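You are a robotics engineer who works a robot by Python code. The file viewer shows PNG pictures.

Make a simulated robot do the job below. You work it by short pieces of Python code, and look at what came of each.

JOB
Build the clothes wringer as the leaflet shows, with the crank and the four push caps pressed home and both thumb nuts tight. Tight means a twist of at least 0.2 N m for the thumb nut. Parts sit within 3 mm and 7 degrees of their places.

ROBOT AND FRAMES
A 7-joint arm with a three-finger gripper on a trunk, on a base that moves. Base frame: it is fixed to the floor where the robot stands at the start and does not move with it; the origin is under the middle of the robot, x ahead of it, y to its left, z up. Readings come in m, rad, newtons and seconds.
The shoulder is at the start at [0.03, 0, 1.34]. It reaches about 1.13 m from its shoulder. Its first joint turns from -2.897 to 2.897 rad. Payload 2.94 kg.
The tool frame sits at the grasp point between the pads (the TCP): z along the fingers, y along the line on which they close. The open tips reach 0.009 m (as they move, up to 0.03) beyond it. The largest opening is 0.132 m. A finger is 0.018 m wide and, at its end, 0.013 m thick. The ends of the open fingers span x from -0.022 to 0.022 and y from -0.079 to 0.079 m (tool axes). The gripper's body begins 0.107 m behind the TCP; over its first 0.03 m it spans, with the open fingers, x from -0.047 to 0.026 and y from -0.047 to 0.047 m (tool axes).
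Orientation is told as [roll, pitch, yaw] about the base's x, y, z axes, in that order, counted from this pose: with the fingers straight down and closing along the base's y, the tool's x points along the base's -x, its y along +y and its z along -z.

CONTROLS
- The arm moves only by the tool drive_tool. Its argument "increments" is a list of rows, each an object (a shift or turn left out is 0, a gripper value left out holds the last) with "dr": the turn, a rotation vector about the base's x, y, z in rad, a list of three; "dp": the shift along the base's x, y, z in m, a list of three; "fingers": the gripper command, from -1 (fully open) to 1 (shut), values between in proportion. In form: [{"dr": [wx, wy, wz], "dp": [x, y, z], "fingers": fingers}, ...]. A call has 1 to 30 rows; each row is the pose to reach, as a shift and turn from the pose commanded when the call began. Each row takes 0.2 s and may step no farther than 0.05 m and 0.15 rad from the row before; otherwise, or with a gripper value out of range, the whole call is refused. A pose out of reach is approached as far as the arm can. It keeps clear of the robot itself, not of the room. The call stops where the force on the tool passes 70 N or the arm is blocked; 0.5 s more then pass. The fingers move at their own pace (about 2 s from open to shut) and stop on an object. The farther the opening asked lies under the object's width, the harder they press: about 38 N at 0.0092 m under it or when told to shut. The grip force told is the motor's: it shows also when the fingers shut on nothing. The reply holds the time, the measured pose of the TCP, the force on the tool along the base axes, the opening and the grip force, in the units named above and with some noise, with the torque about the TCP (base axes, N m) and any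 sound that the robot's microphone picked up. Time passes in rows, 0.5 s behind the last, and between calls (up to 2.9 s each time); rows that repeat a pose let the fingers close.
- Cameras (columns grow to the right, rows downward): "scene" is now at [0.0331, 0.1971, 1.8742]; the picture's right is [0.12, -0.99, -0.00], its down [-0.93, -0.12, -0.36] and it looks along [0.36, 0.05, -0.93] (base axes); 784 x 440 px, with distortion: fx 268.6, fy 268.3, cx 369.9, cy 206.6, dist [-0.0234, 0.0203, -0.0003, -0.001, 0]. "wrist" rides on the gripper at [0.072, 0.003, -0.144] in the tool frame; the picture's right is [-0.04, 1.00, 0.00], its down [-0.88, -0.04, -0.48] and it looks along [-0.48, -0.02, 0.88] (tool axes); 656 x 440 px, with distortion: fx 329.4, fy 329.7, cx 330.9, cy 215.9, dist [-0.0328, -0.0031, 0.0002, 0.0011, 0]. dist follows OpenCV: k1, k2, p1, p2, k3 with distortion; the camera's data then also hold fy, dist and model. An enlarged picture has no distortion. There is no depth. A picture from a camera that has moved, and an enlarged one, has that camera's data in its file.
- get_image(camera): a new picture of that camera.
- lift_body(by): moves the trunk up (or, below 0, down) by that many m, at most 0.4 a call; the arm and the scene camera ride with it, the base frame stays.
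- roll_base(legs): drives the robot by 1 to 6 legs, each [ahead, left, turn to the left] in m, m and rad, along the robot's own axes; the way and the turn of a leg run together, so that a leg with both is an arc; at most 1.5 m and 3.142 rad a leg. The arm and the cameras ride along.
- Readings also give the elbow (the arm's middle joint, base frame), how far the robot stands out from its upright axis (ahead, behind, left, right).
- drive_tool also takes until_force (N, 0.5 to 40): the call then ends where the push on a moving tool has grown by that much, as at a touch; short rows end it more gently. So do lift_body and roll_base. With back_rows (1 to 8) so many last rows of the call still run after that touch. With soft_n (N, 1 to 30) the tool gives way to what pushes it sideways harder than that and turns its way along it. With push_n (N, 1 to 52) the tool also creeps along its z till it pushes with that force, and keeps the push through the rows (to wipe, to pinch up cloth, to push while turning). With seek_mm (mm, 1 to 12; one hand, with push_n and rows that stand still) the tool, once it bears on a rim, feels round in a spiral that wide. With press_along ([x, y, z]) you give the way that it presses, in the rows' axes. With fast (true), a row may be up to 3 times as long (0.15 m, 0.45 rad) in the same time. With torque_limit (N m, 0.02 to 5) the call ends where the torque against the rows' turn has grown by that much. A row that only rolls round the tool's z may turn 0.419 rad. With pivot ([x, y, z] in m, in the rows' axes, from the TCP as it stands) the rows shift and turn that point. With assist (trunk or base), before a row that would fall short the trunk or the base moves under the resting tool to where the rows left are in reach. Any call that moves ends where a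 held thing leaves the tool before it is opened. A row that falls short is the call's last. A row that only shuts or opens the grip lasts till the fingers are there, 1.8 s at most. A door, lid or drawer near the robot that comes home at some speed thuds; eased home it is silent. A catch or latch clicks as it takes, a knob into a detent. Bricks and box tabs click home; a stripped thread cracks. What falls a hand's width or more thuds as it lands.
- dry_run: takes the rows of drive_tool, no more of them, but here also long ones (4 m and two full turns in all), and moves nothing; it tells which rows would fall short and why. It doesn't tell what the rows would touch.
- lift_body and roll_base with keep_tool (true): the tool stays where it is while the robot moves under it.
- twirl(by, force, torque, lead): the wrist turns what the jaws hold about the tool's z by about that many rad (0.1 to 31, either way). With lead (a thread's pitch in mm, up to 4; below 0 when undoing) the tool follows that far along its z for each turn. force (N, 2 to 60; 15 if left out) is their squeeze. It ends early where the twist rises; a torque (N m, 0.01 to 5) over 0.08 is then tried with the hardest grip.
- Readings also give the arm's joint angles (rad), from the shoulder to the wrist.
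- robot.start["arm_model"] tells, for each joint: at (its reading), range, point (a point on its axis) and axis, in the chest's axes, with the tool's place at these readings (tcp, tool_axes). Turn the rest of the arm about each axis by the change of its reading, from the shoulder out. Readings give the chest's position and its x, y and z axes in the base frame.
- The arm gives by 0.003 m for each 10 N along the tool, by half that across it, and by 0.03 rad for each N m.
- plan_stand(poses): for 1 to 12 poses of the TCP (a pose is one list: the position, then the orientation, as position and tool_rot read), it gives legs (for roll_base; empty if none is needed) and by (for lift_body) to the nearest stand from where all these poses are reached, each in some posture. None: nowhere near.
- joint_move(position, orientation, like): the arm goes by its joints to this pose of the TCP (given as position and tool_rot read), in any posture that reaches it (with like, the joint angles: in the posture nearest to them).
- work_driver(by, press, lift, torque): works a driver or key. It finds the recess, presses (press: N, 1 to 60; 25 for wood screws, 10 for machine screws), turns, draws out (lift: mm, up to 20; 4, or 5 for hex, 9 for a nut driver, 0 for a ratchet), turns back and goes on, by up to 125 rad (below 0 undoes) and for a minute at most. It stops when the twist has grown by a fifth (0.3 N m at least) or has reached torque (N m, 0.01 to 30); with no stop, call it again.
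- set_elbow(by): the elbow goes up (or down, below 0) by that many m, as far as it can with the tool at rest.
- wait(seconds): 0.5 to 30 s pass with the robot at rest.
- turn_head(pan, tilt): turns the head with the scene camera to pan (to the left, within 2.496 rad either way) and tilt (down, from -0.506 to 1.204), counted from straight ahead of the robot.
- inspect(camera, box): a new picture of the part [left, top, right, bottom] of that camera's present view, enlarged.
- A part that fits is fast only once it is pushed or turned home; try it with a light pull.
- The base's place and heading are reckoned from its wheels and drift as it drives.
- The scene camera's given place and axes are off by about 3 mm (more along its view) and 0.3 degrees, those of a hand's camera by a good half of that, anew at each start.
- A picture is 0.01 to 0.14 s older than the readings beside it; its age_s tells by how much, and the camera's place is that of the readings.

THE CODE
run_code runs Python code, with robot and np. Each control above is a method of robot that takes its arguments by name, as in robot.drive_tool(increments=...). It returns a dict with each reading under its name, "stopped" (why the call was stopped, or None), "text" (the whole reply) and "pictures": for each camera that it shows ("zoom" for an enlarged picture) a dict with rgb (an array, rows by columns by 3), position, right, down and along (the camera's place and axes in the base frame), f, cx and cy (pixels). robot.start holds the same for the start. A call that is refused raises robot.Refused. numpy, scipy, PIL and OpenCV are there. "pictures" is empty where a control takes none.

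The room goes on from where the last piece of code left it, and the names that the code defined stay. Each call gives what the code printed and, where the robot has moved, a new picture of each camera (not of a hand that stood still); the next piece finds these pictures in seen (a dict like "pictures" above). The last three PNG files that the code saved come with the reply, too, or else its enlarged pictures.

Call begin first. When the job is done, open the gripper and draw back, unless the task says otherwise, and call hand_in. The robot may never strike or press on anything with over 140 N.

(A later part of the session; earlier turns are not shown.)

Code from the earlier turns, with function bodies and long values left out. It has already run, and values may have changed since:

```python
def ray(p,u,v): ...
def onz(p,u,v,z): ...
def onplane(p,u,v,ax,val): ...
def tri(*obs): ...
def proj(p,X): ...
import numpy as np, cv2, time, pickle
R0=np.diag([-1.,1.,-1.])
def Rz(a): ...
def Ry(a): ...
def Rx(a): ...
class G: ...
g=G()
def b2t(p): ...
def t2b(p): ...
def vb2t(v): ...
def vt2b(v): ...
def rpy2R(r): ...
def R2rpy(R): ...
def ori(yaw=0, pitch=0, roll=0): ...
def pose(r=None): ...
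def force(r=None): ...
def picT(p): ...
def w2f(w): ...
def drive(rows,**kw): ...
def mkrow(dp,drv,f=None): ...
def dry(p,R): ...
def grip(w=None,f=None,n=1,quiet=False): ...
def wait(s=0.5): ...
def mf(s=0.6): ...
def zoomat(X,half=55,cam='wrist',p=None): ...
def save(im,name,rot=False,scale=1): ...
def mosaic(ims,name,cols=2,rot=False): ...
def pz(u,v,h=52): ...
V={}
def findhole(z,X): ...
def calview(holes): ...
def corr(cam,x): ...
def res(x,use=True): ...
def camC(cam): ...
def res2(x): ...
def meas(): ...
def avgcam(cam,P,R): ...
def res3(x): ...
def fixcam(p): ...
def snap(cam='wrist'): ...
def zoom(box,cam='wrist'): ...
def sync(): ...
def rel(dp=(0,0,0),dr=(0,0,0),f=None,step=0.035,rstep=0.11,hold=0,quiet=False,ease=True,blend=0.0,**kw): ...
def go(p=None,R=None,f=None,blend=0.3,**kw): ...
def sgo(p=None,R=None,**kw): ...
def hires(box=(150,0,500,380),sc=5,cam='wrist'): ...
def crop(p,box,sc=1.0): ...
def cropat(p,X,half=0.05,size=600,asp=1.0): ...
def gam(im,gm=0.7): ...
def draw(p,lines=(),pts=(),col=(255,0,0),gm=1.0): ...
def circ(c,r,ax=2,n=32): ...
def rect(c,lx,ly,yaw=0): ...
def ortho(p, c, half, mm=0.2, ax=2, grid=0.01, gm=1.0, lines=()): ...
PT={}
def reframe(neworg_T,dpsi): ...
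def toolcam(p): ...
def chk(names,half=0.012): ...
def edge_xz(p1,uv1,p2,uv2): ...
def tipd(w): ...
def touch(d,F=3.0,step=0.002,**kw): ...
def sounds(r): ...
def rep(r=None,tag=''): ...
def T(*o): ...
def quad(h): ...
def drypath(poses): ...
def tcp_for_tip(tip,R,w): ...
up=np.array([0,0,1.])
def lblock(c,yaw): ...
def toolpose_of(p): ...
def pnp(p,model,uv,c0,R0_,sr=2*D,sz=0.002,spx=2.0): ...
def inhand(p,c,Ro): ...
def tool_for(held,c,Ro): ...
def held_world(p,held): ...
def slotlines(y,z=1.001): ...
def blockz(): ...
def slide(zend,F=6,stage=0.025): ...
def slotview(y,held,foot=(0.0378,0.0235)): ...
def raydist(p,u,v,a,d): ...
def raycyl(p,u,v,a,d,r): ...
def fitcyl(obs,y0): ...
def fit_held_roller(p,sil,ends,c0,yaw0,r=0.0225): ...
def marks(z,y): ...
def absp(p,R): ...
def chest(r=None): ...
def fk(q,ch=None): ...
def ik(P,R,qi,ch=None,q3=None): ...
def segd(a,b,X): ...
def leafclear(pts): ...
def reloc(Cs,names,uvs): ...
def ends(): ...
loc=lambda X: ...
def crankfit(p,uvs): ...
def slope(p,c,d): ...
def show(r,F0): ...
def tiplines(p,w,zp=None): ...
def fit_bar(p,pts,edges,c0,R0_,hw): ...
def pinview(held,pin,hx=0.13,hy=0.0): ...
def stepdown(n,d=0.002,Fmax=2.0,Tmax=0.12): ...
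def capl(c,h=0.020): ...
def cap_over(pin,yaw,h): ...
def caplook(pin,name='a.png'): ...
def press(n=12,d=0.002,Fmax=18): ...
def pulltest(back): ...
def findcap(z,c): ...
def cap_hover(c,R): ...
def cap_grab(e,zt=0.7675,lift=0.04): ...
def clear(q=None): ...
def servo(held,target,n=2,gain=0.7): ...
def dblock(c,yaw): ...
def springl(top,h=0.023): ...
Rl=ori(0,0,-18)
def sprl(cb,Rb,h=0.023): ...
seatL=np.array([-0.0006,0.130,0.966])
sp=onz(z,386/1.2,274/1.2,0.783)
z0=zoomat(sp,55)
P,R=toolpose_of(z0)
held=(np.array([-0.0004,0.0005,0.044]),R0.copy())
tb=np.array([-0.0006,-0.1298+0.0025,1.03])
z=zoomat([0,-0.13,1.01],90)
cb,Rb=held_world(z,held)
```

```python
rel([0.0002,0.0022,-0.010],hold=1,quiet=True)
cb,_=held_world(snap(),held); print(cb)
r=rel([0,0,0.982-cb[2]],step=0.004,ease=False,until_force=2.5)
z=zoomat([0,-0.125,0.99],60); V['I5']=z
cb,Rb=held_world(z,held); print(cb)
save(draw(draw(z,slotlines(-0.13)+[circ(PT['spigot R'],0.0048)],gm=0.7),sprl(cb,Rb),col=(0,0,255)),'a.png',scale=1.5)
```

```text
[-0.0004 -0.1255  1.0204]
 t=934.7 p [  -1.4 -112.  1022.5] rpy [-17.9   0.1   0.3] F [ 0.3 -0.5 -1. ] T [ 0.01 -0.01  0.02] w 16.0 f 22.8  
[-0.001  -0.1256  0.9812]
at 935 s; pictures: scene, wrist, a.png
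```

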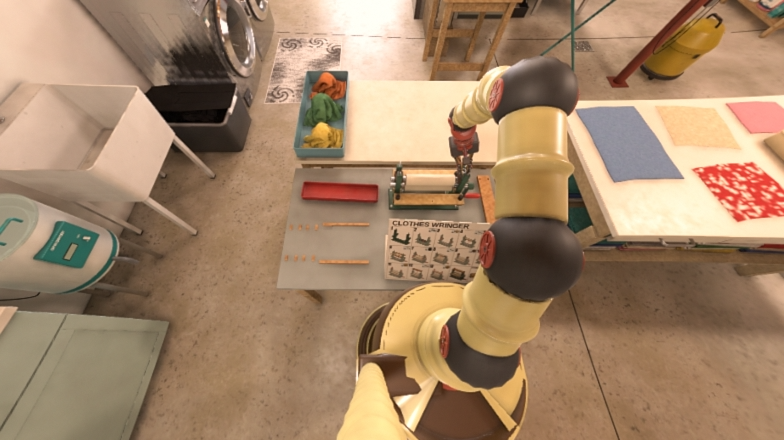

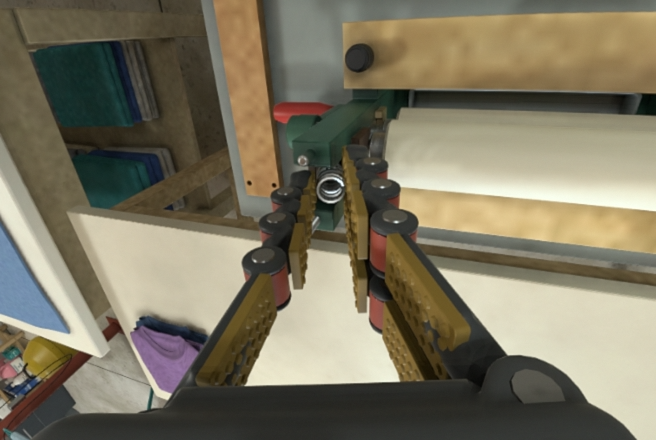

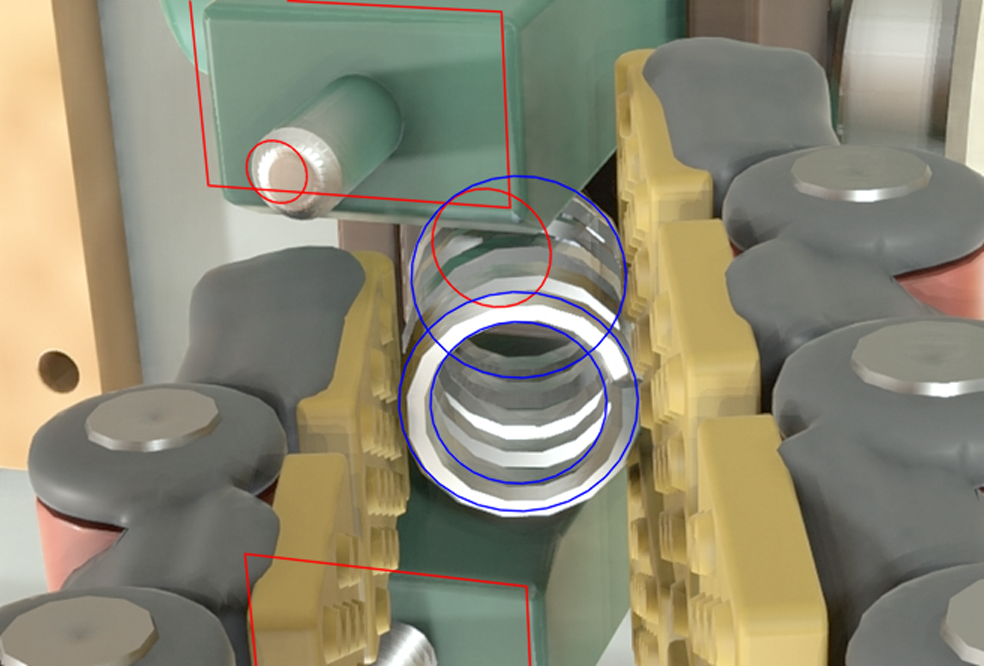

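```python
F0=mf()
r=rel([0.0003,-0.0033,-0.003],hold=2,quiet=True); show(r,F0)
cb,_=held_world(snap(),held); print(cb)
for i in range(4):
    r=rel([0,-0.0002,-0.002],hold=2,quiet=True); P,F=show(r,F0)
    if F[2]>1.5: break
z=zoomat([0,-0.125,0.99],60); V['I6']=z
cb,Rb=held_world(z,held); print(cb)
save(draw(draw(z,slotlines(-0.13)+[circ(PT['spigot R'],0.0048)],gm=0.7),sprl(cb,Rb),col=(0,0,255)),'a.png',scale=1.5)
```

```text
[   0.3 -115.6 1020. ] [ 0.7 -0.  -0.4] [-0.02  0.02 -0.01] 0.016 []
[ 0.0008 -0.1291  0.9785]
[   0.2 -115.8 1018.8] [ 0.3  0.  -0. ] [0.05 0.   0.03] 0.016 []
[   0.7 -115.8 1016. ] [ 0.1 -0.4  0.1] [0.01 0.03 0.01] 0.016 []
[   1.6 -117.9 1013.5] [0.6 0.1 0.2] [-0.01  0.03 -0.02] 0.016 []
[   0.3 -116.7 1012. ] [ 0.1 -0.2 -0.2] [-0.   -0.02  0.03] 0.016 []
[ 0.0003 -0.13    0.9701]
at 939 s; pictures: scene, wrist, a.png
```

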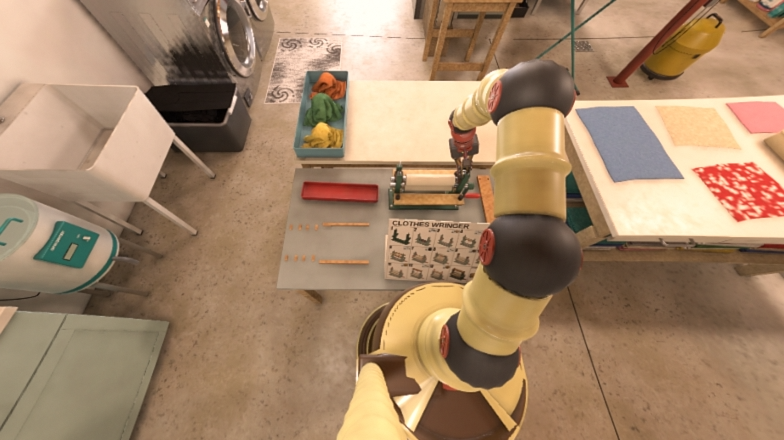

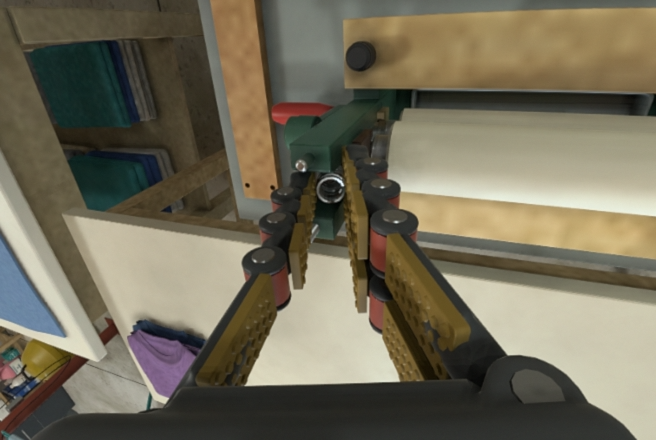

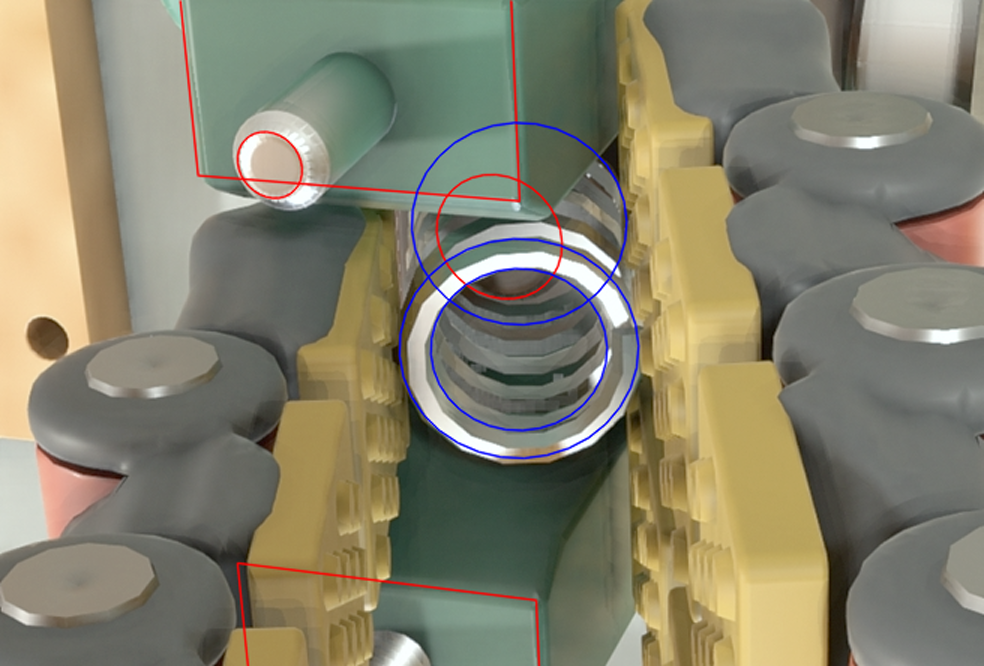

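```python
r=rel([0,0,-0.001],hold=2,quiet=True); show(r,F0)
grip(0.030,n=2)
z1=zoomat([0,-0.125,0.99],60)
r=rel([0,0.002,0.03],step=0.006,ease=False,until_force=4)
r=rel([0,0.0,0.05],quiet=True)
sgo([0.065,-0.13,1.10],ori(0,0,0))
z=zoomat([0,-0.13,0.98],45); V['I7']=z
seatR=np.array([-0.0006,-0.130,0.966])
sgo([0.065,0.0,1.10],ori(0,0,0))
z2=zoomat([0,-0.13,0.98],45); z3=zoomat([0,0.13,0.98],45)
mosaic([z1['rgb'],draw(draw(z,slotlines(-0.13),gm=0.7),sprl(seatR,np.eye(3)),col=(0,0,255)),draw(z2,sprl(seatR,np.eye(3)),col=(0,0,255),gm=0.7),draw(z3,sprl(seatL,np.eye(3)),col=(0,0,255),gm=0.7)],'a.png',cols=2)
```

```text
[  -0.7 -115.9 1011.4] [ 0.  -0.   0.1] [-0.   -0.02 -0.01] 0.016 []
 t=940.6 p [   0.9 -115.9 1012.1] rpy [-17.9   0.2   0.3] F [ 0.2 -0.1  0.5] T [-0.05 -0.02  0.01] w 30.1 f 0.0  mean force: [0.0, 0.16, -0.2]
 t=942.3 p [  -0.1 -114.5 1041.3] rpy [-17.9   0.1   0.3] F [ 0.3  0.8 -0.2] T [ 0.02  0.02 -0.01] w 30.1 f 0.1  
 t=945.1 p [  64.  -129.8 1099.2] rpy [ 0.1 -0.1 -0. ] F [0.7 0.3 0.2] T [-0.02  0.01  0.  ] w 30.1 f 0.1  
 t=947.4 p [  65.3   -1.8 1101.2] rpy [ 0.  0. -0.] F [ 0.  -0.4 -0.2] T [ 0.02 -0.01 -0.01] w 30.1 f 0.1
at 947 s; pictures: scene, wrist, a.png
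```

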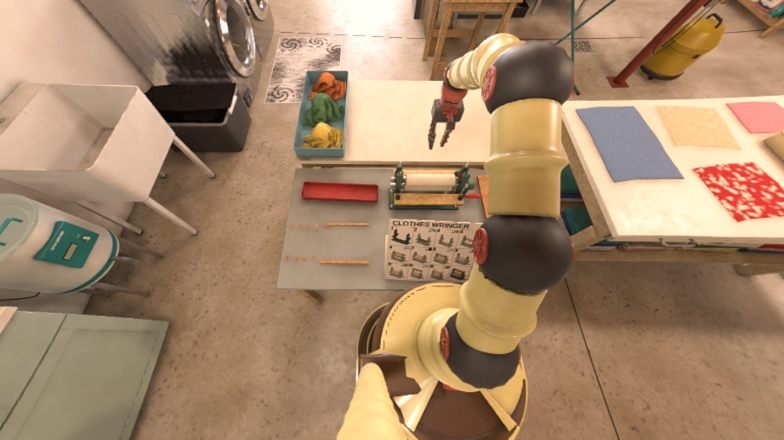

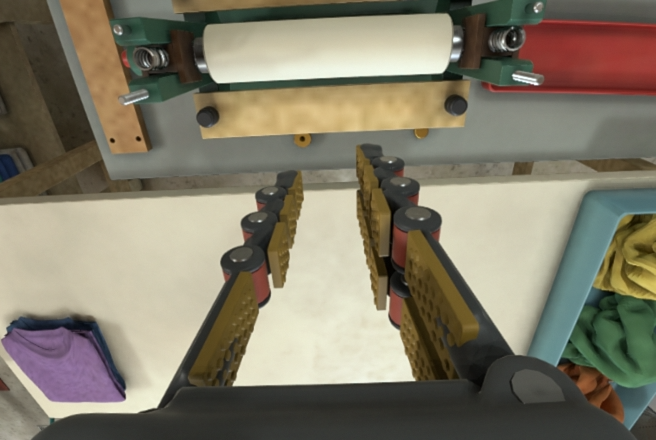

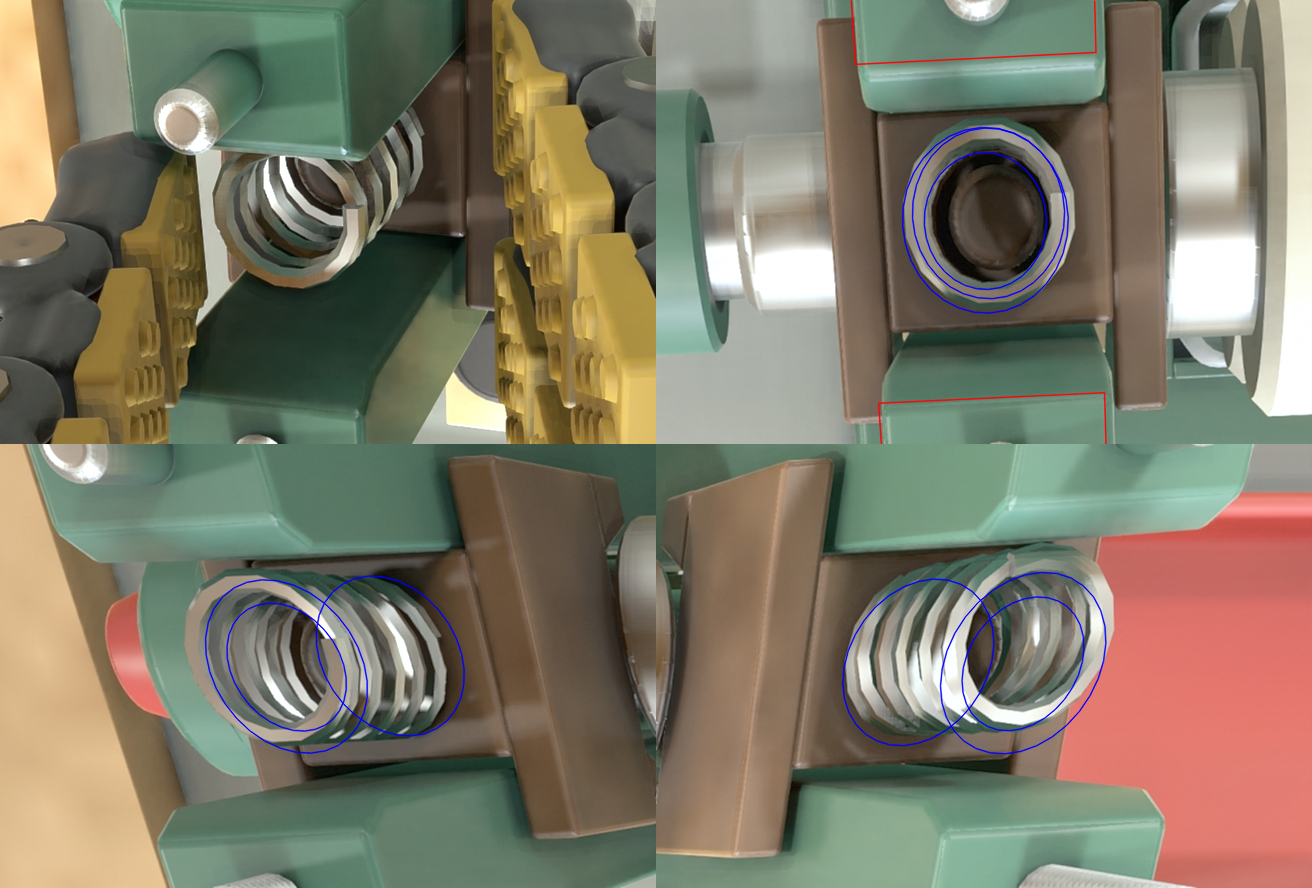

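```python
sgo([0.072,0.127,1.07],ori(0,0,0))
z=zoomat([0,0.13,0.98],50); V['H5']=z
print(z['position'])
save(ortho(z,[0,0.13,0.989],0.022,mm=0.05,grid=0.005,gm=0.7) ,'a.png')
```

```text
t=949.2 p [  71.5  126.5 1067.3] rpy [ 0.  0. -0.] F [-0.8 -1.2 -0.3] T [ 0.    0.02 -0.02] w 30.1 f 0.1  
[-0.0008  0.1303  1.212 ]
at 949 s; pictures: scene, wrist, a.png
```

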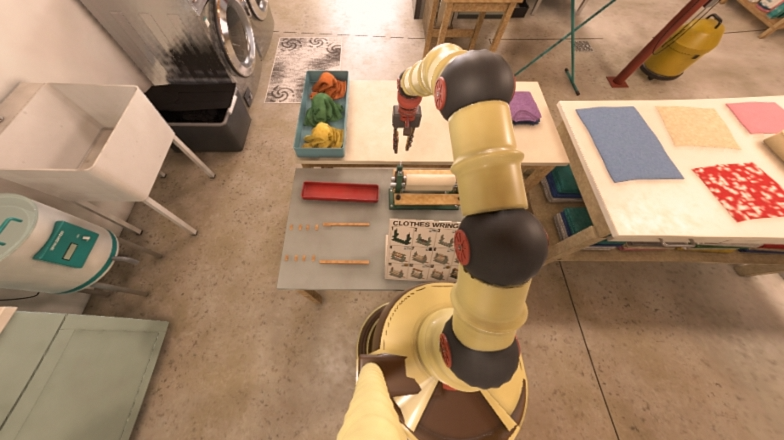

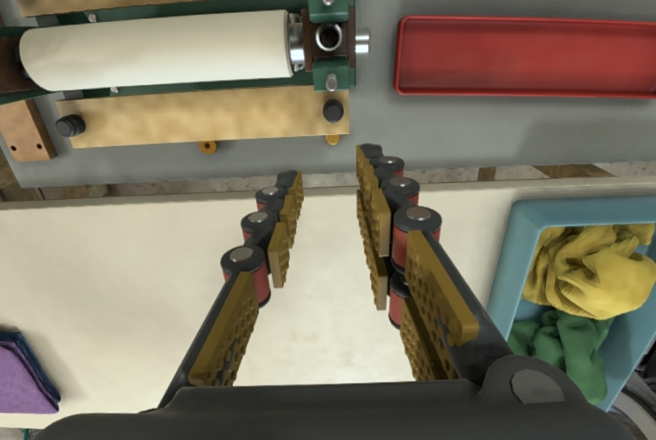

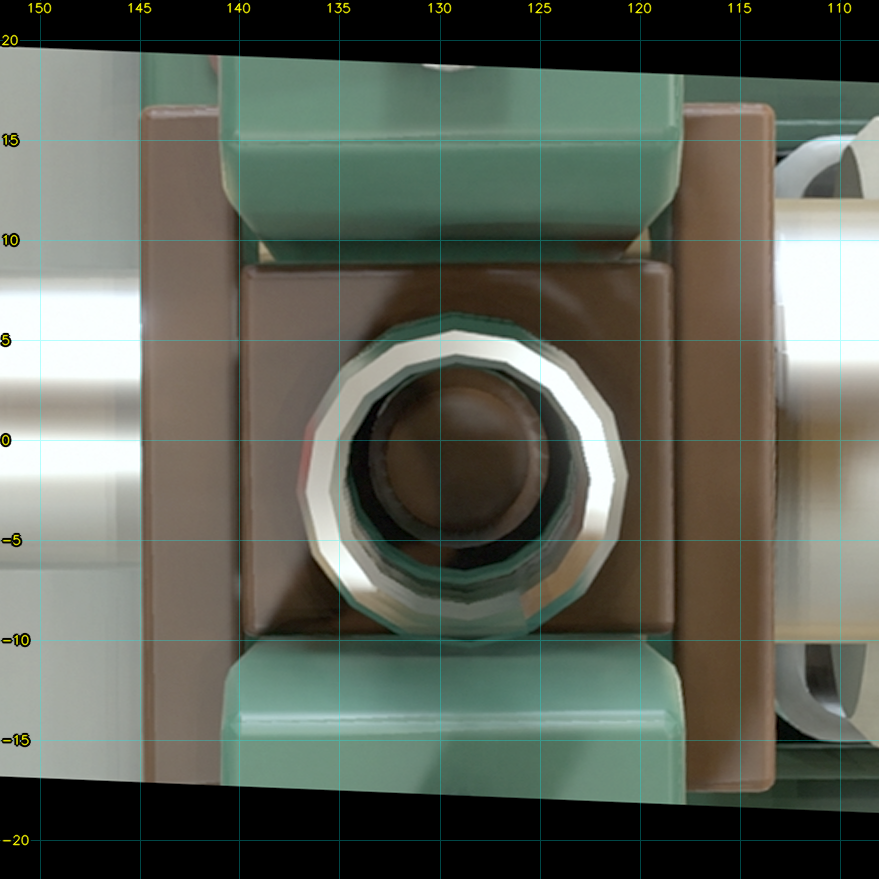

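```python
sgo([-0.0008,0.1485,1.075],ori(0,0,0),quiet=True)
r=go([-0.0008,0.1485,1.037],ori(0,0,0),step=0.005,ease=False,until_force=3)
z=zoomat([0,0.13,0.995],60); P,R=toolpose_of(z); print(P)
save(draw(draw(z,slotlines(0.13),gm=0.7),tiplines(z,0.030),col=(0,0,255)),'a.png',scale=1.5)
```

```text
t=952.5 p [   0.5  148.6 1037.7] rpy [ 0.  0. -0.] F [ 0.3  0.3 -0.6] T [0.   0.02 0.01] w 30.1 f 0.1  
[0.0001 0.1487 1.038 ]
at 953 s; pictures: scene, wrist, a.png
```

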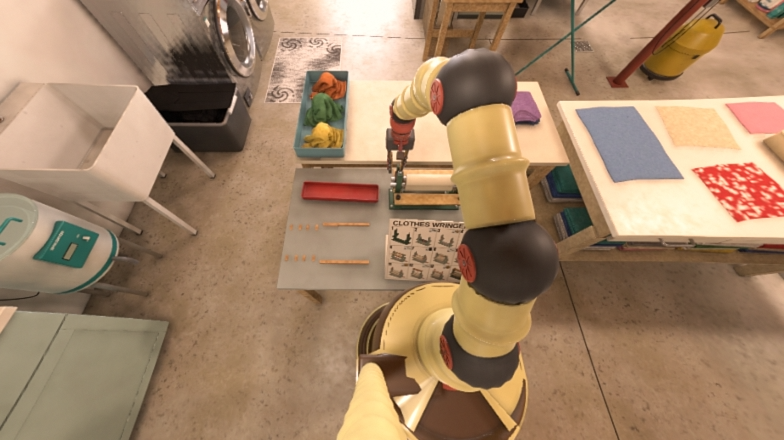

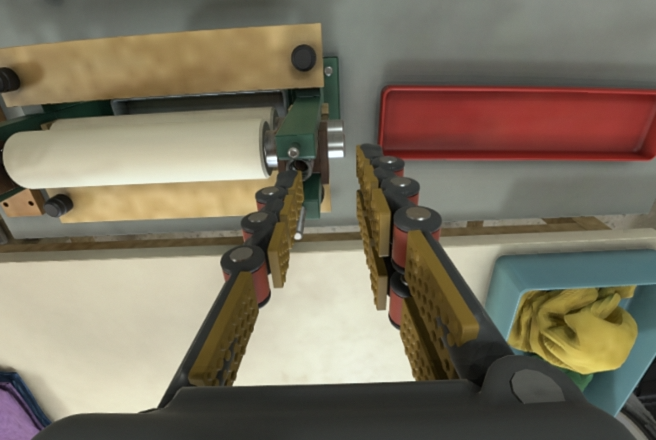

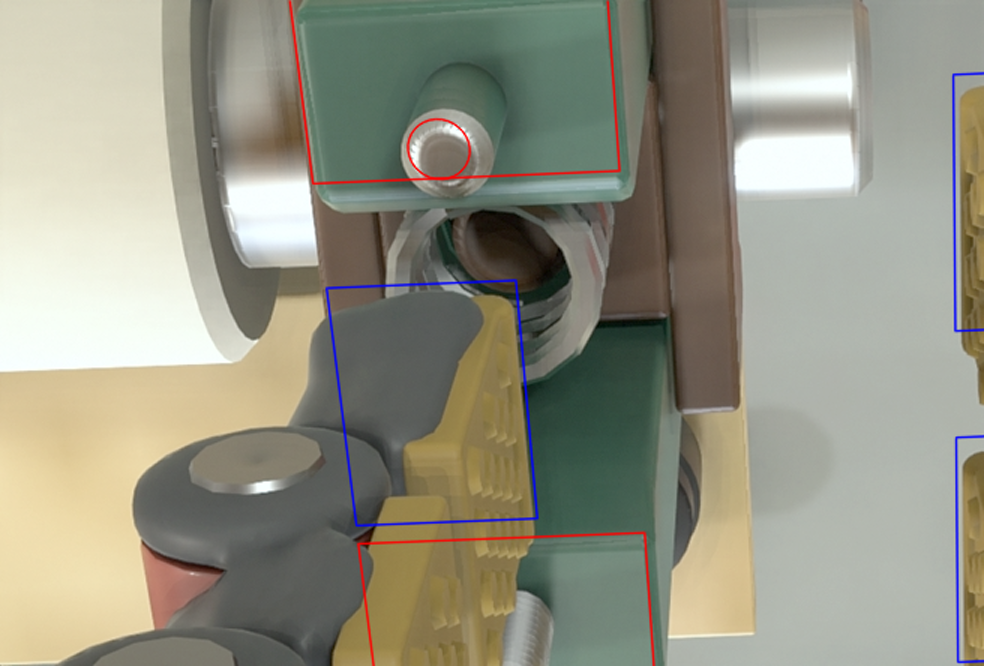

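```python
F0=mf()
r=rel([-0.0010,-0.0005,-0.015],step=0.003,ease=False,until_force=2.5)
r=rel([0,0,0],hold=2,quiet=True); show(r,F0)
stepdown(8,d=0.001,Fmax=2.0)
z=zoomat([0,0.13,0.995],60); P,R=toolpose_of(z); print(P)
save(draw(draw(z,slotlines(0.13),gm=0.7),tiplines(z,0.030),col=(0,0,255)),'a.png',scale=1.5)
```

```text
t=954.7 p [  -2.   149.2 1023.1] rpy [ 0.  0. -0.] F [ 0.4  0.1 -0.3] T [ 0.01 -0.02  0.01] w 30.1 f 0.0  
[  -2.   149.4 1023.2] [ 0.2 -0.1  0.1] [ 0.02 -0.01  0.01] 0.0301 []
[  -2.3  147.8 1022.6] [ 0.1 -0.2  0.4] [-0.03 -0.01  0.01] 0.0301 []
[  -1.3  149.9 1022.2] [0.4 0.3 0.1] [ 0.02 -0.01 -0.04] 0.0301 []
[  -2.3  149.8 1020.9] [ 0.4 -0.1 -0. ] [ 0.03 -0.    0.  ] 0.0301 []
[  -0.4  149.  1021.3] [ 0.  -0.   1.2] [-0.04  0.05  0.01] 0.0301 []
[  -0.6  149.  1021.3] [ 0.  -0.5  2.4] [-0.07  0.01 -0.02] 0.0301 []
[-0.0007  0.1488  1.0204]
at 959 s; pictures: scene, wrist, a.png
```

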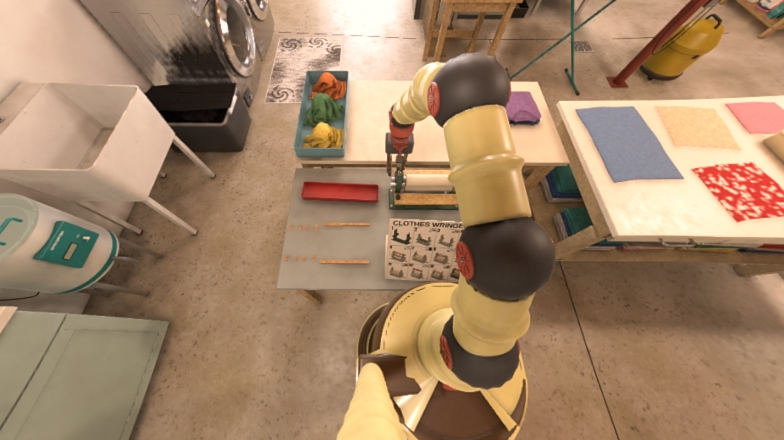

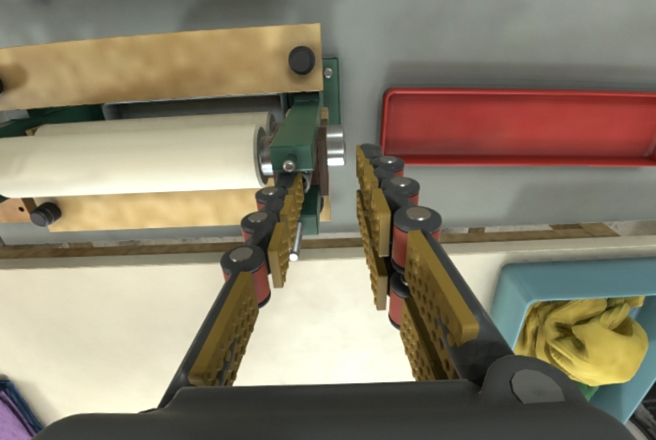

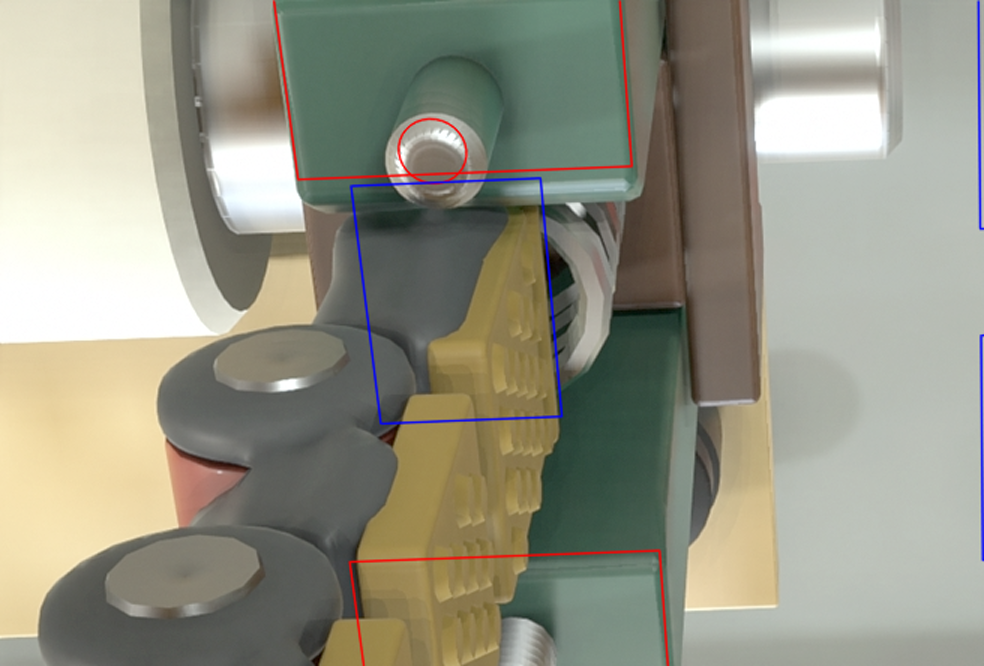

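```python
for i in range(2):
    r=rel([0.0013,0.0,0],hold=2,quiet=True); show(r,F0)
print(toolpose_of(snap())[0])
r=rel([0,0,0.02],step=0.003,ease=False,until_force=4,quiet=True)
sgo([0.0,0.148,1.075],ori(0,0,0),quiet=True)
sgo([0.072,0.127,1.075],ori(0,0,0))
z=zoomat([0,0.13,0.98],50); V['H6']=z
print(z['position'])
save(ortho(z,[0,0.13,0.990],0.022,mm=0.05,grid=0.005,gm=0.7) ,'a.png')
```

```text
[  -0.1  149.  1021.1] [0.2 0.1 4.2] [-0.08 -0.01  0.  ] 0.0301 []
[   0.7  149.4 1019.4] [-0.5 -0.2  5.2] [-0.1   0.02 -0.01] 0.0301 []
[0.0003 0.1491 1.02  ]
 t=964.5 p [  70.7  127.8 1077.4] rpy [-0.1  0.  -0. ] F [-0.  -1.   0.1] T [-0.   -0.02  0.02] w 30.1 f 0.1  
[-0.002   0.1313  1.2222]
at 964 s; pictures: scene, wrist, a.png
```

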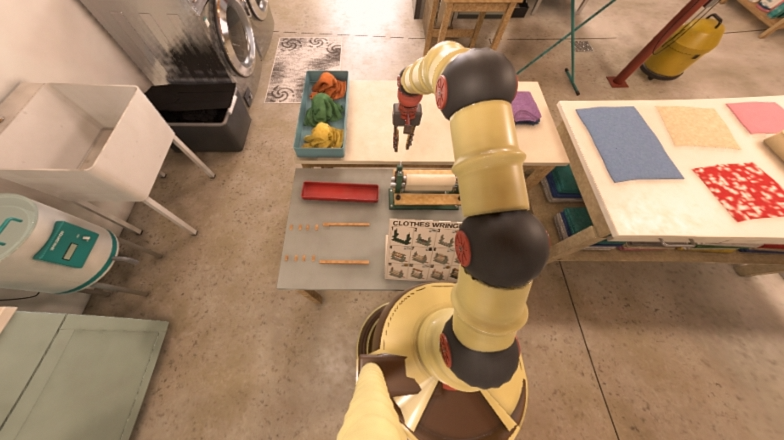

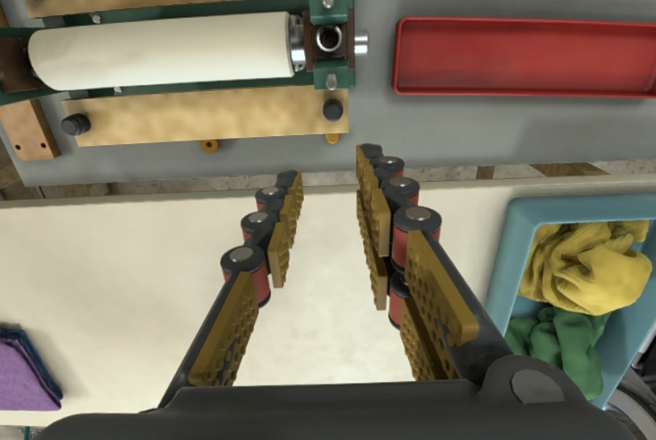

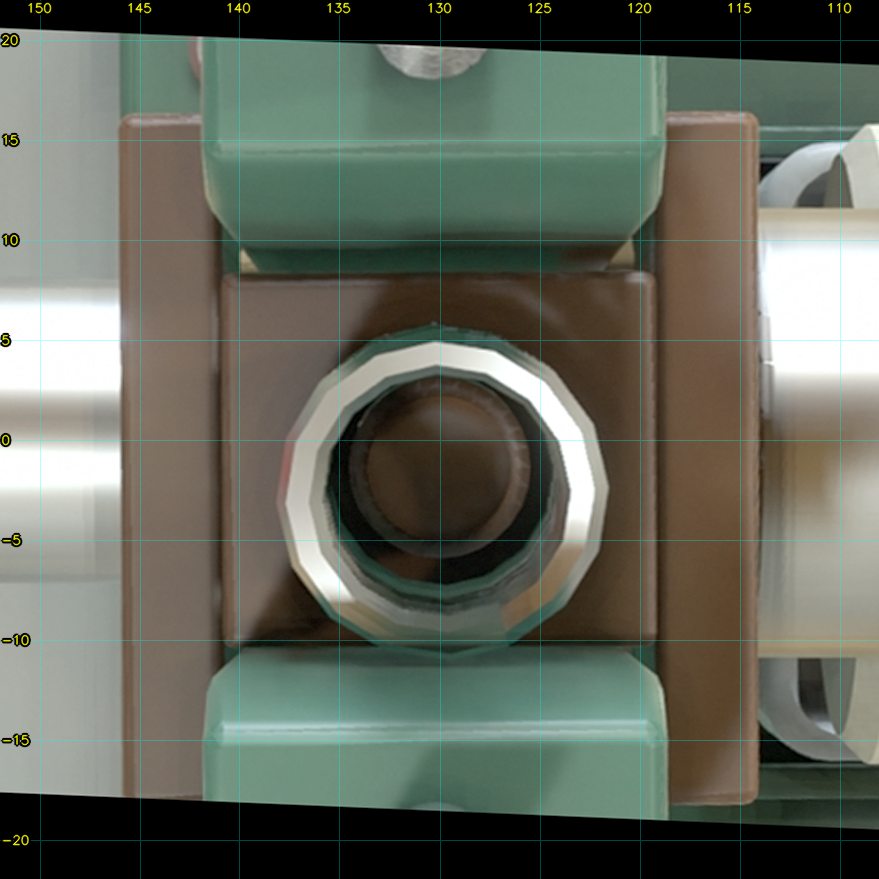

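```python
sgo([-0.0015,0.1485,1.075],ori(0,0,0),quiet=True)
r=go([-0.0015,0.1485,1.036],ori(0,0,0),step=0.005,ease=False,until_force=3,quiet=True)
P,R=toolpose_of(snap()); print(P)
r=rel([-0.0013-P[0],0.149-P[1],1.023-P[2]],step=0.003,ease=False,until_force=2.5,quiet=True)
F0=mf(); print(toolpose_of(snap())[0])
stepdown(6,d=0.001,Fmax=1.5)
ims=[]
z=zoomat([0,0.13,0.995],50); P,R=toolpose_of(z); print(P); ims.append(draw(z,slotlines(0.13),gm=0.7))
for i in range(5):
    r=rel([0.001,0.0,0],hold=2,quiet=True); _,F=show(r,F0)
    z=zoomat([0,0.13,0.995],50); P,R=toolpose_of(z); print('   ',P); ims.append(draw(z,slotlines(0.13),gm=0.7))
    if F[0]<-2.5 or P[0]>0.0017: break
mosaic([ims[0],ims[-1]],'a.png')
```

```text
[-0.0002  0.1483  1.0357]
[-0.0026  0.1501  1.0234]
[  -1.4  149.2 1022.3] [-0.7 -0.2 -0.4] [-0.    0.06 -0.02] 0.0301 []
[  -0.8  149.2 1021.9] [-0.8 -0.5 -0.6] [ 0.02 -0.01  0.  ] 0.0301 []
[  -1.1  148.8 1020.6] [-0.  -0.1 -0.2] [ 0.03 -0.03  0.01] 0.0301 []
[  -1.9  149.8 1020.4] [-0.4 -0.6 -0.6] [ 0.01  0.02 -0.01] 0.0301 []
[  -1.6  149.9 1020.2] [-0.6 -0.4  1. ] [-0.04  0.02  0.04] 0.0301 []
[  -1.9  149.1 1019. ] [-0.1 -0.4  3.8] [-0.15 -0.03  0.01] 0.0301 []
[-0.0018  0.1492  1.0192]
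[  -0.4  148.9 1019.4] [ 0.1 -0.6  4.5] [-0.13 -0.02  0.01] 0.0301 []
    [-0.0004  0.149   1.0197]
[   0.1  148.9 1019.4] [-0.8 -0.9  4. ] [-0.14 -0.01  0.02] 0.0301 []
    [0.0001 0.149  1.0197]
[   0.3  149.3 1019. ] [-2.2 -0.5  7.2] [-0.2   0.07 -0.01] 0.0301 []
    [0.0005 0.1491 1.0197]
[   2.   149.1 1019. ] [-3.  -0.7  7.3] [-0.21  0.17 -0.03] 0.0301 []
    [0.0015 0.149  1.0192]
at 977 s; pictures: scene, wrist, a.png
```

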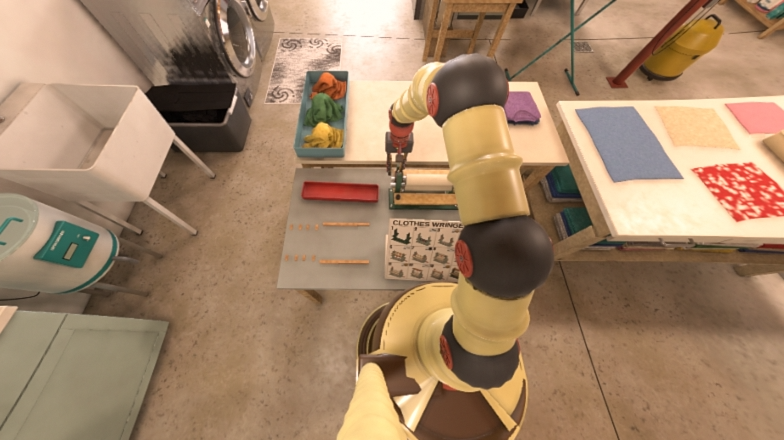

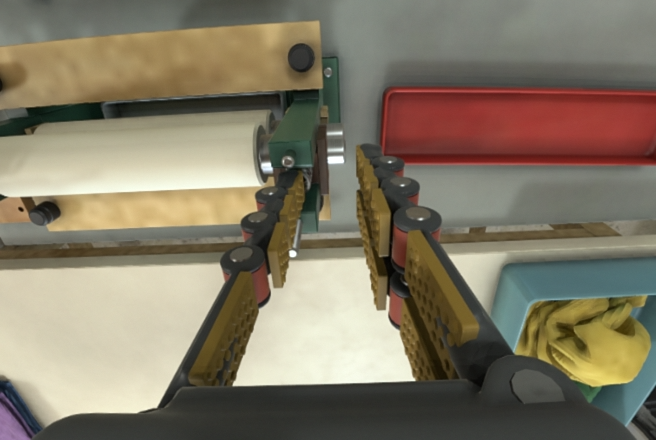

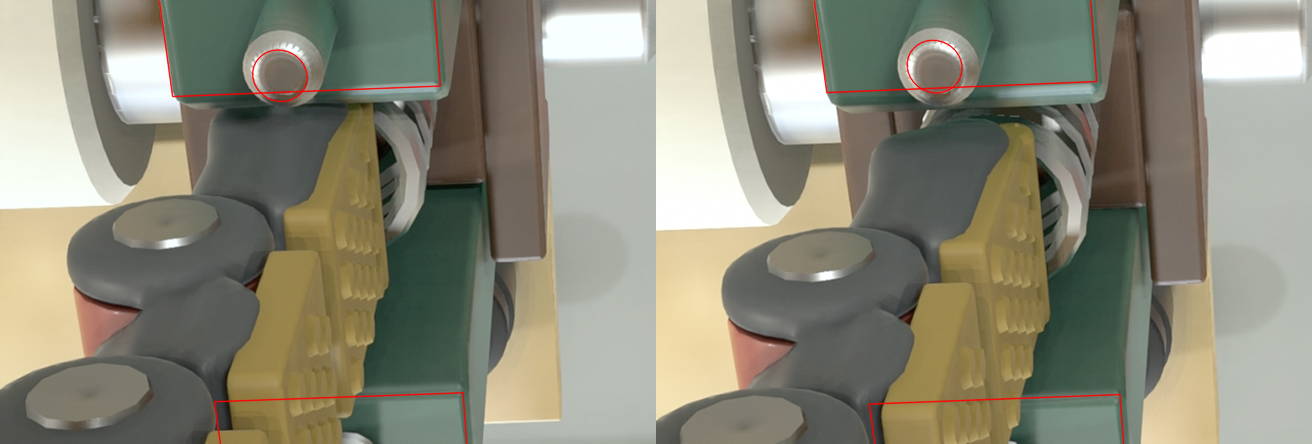

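```python
r=rel([-0.0007,0,0.004],step=0.002,ease=False,quiet=True)
r=rel([0,0,0.016],step=0.004,ease=False,until_force=4,quiet=True)
sgo([0.0,0.148,1.075],ori(0,0,0),quiet=True)
sgo([0.072,0.127,1.075],ori(0,0,0))
z=zoomat([0,0.13,0.98],50); V['H7']=z
print(z['position'])
save(ortho(z,[0,0.13,0.990],0.022,mm=0.05,grid=0.005,gm=0.7) ,'a.png')
```

```text
t=981.5 p [  73.8  126.7 1075.5] rpy [ 0.1 -0.1  0.1] F [0.  0.3 0.8] T [ 0.01  0.01 -0.04] w 30.1 f 0.0  
[0.001  0.1301 1.2198]
at 981 s; pictures: scene, wrist, a.png
```

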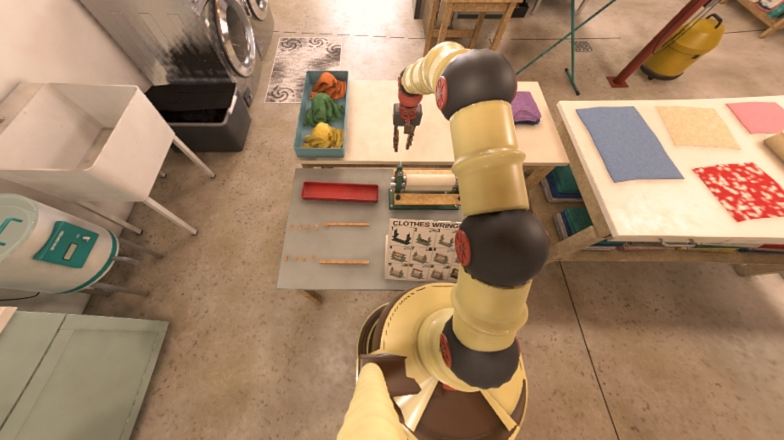

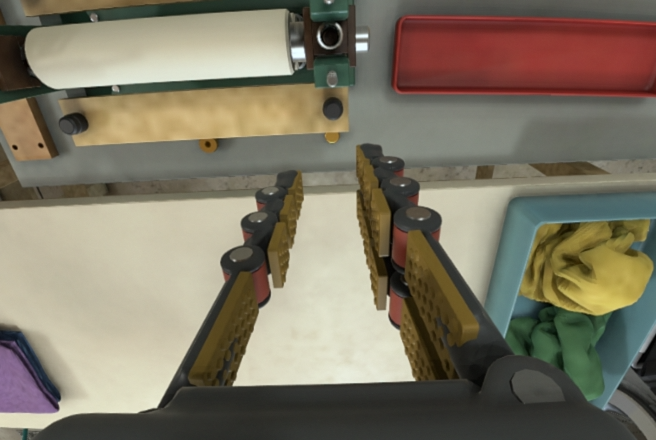

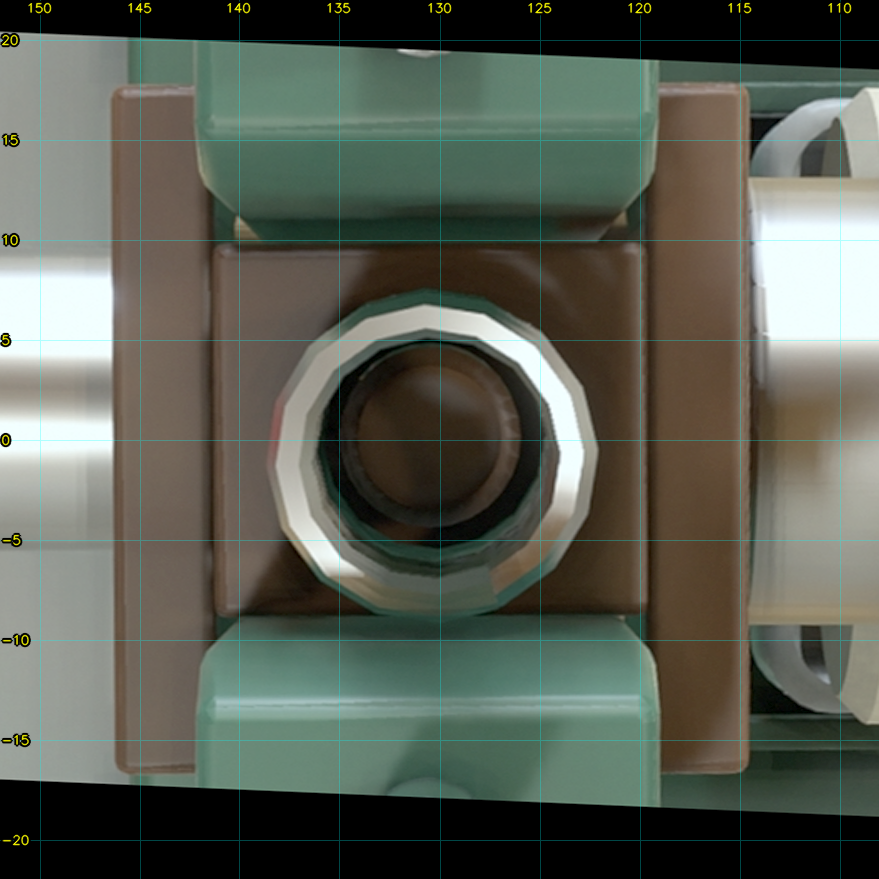

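```python
bc=PT['brass far']
print(drypath([([0.10,0.13,1.11],ori(45,0)),([0.118,0.13,1.11],ori(90,0)),([0.118,0.13,1.11],ori(135,0)),([0.118,0.13,1.11],ori(180,0)),([0.118,0.13,0.95],ori(180,0)),([0.118,0.13,0.795],ori(180,0))]))
print(g.last['joint angles'])
```

```text
every row is in reach
[-0.105, 0.607, 0.449, 1.243, 0.005, 0.84, 0.11]
at 981 s; pictures: scene, wrist
```

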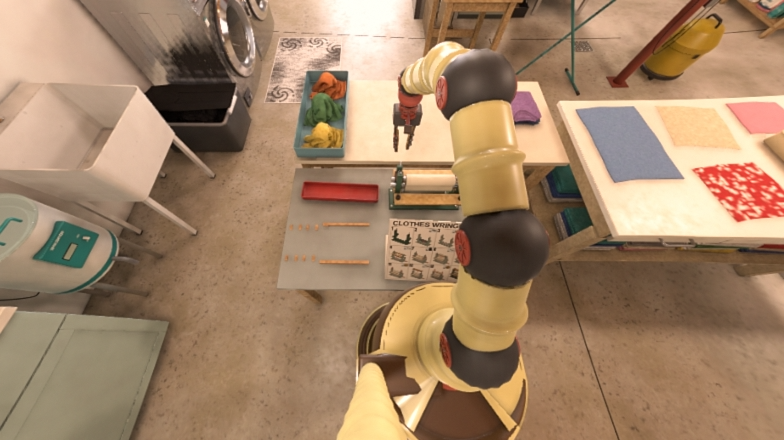

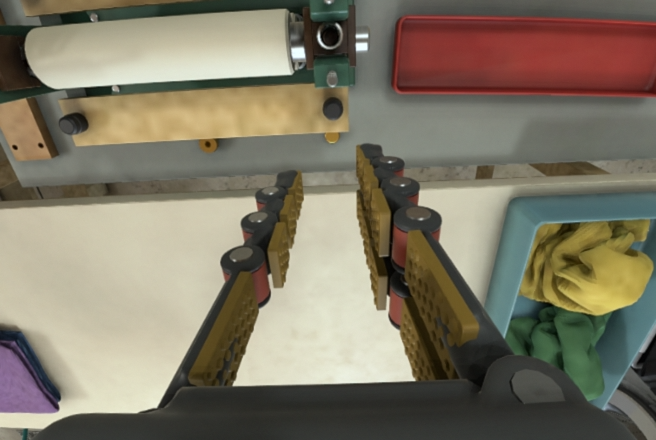

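```python
sgo([0.13,0.13,1.11],ori(60,0),f=w2f(0.036),quiet=True)
sgo([0.15,0.13,1.11],ori(120,0),quiet=True)
sgo([0.15,0.13,1.08],ori(175,0),quiet=True); print(g.last['joint angles'])
sgo([0.16,0.13,0.95],ori(175,0),quiet=True); print(clear(),g.last['joint angles'])
za=zoomat(bc,35); V['J1']=za
sgo([0.16,0.22,0.88],ori(175,0),quiet=True); print(clear(),g.last['joint angles'])
zb=zoomat(bc,35); V['J2']=zb
def capl2(top,r=0.010,hd=0.007,rs=0.0048,h=0.012):
    t=np.array(top,float); return [circ(t,r),circ(t-hd*up,r),circ(t-h*up,rs)]
mosaic([za['rgb'],zb['rgb'],draw(za,capl2(bc)),draw(zb,capl2(bc))],'a.png')
```

```text
[-0.098, 0.824, 0.328, 0.983, 0.002, 1.005, -2.946]
[np.float64(0.395), np.float64(0.181)] [-0.098, 1.026, 0.349, 0.876, 0.0, 0.885, -2.944]
[np.float64(0.345), np.float64(0.17)] [-0.209, 1.206, 0.307, 0.744, 0.0, 0.878, -2.831]
at 993 s; pictures: scene, wrist, a.png
```

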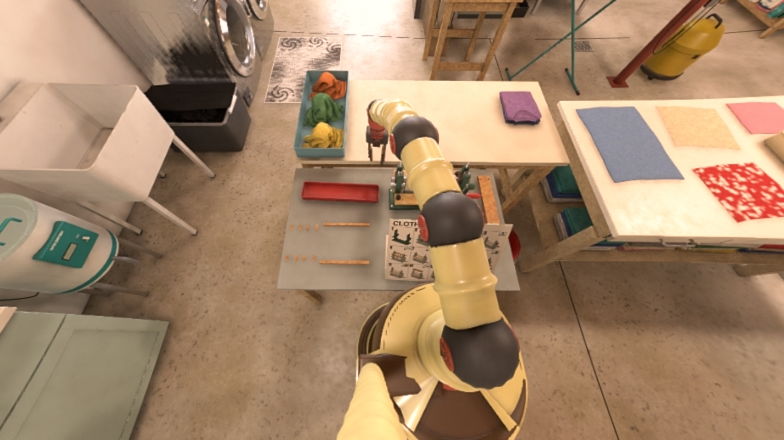

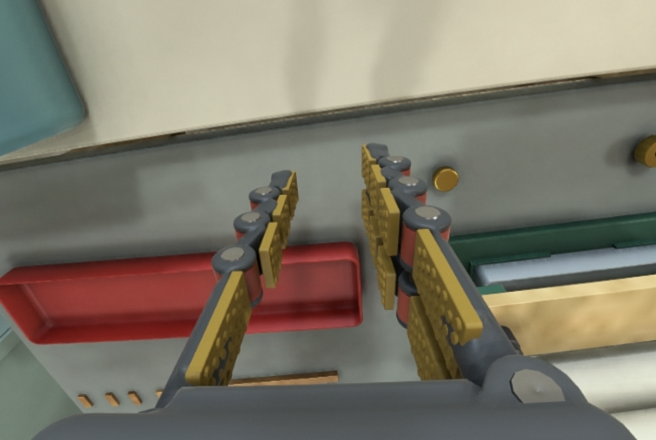

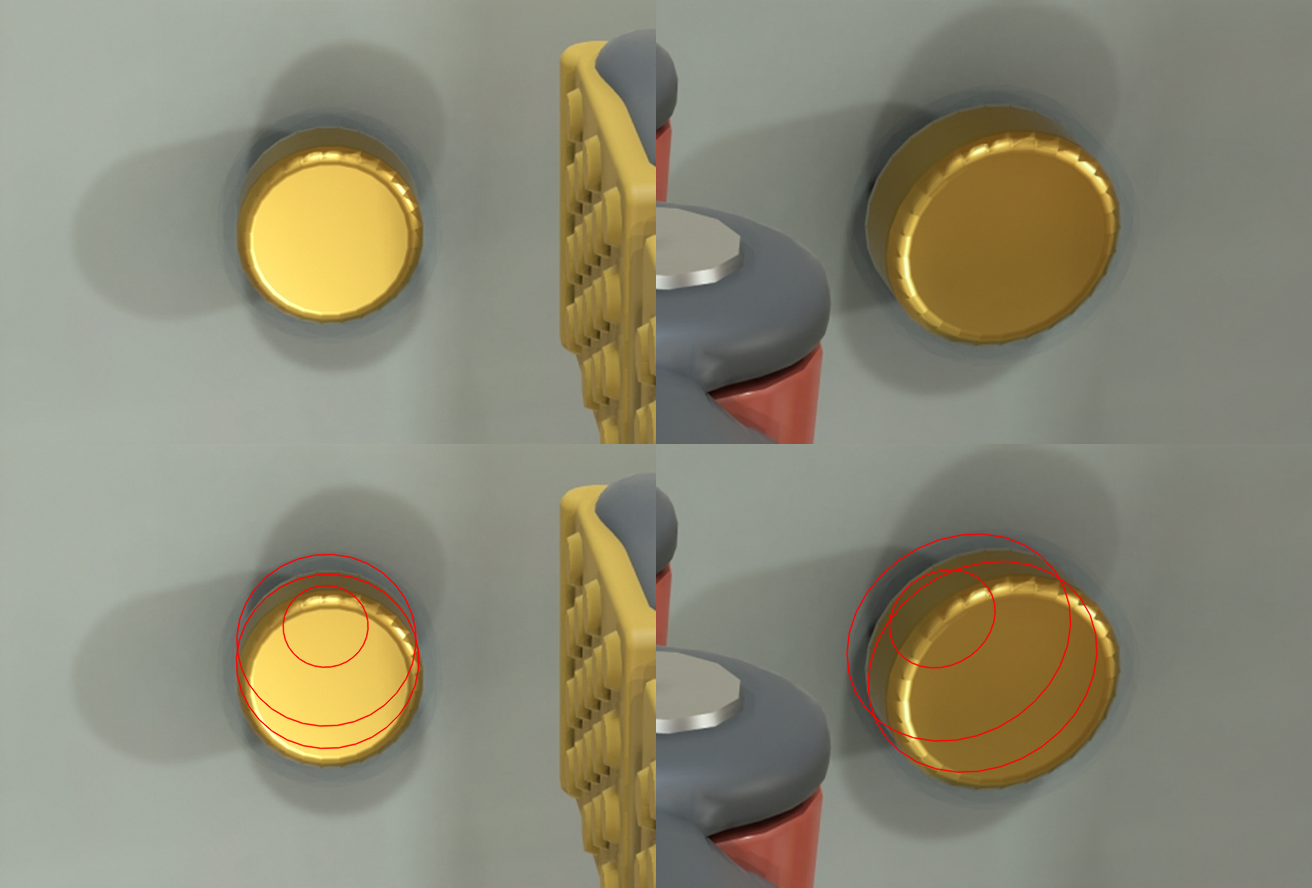

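```python
X,e=tri((za,329,240),(zb,353,244)); print(X,e)
bcf=X.copy()
# low view: lean the hand so that the camera is low and to the left
Rv=ori(175,0,0)
sgo([0.15,0.40,0.88],ori(130,0),quiet=True); print(clear(),g.last['joint angles'])
p=snap(); print(proj(p,bcf),p['position'])
```

```text
[0.118  0.1287 0.7786] [0.0005 0.0005]
[np.float64(0.285), np.float64(0.288)] [-0.424, 1.457, 0.119, 0.489, 0.0, 1.07, -1.836]
[[ 667.5624 -183.2832]] [0.1938 0.3426 1.0261]
at 996 s; pictures: scene, wrist
```

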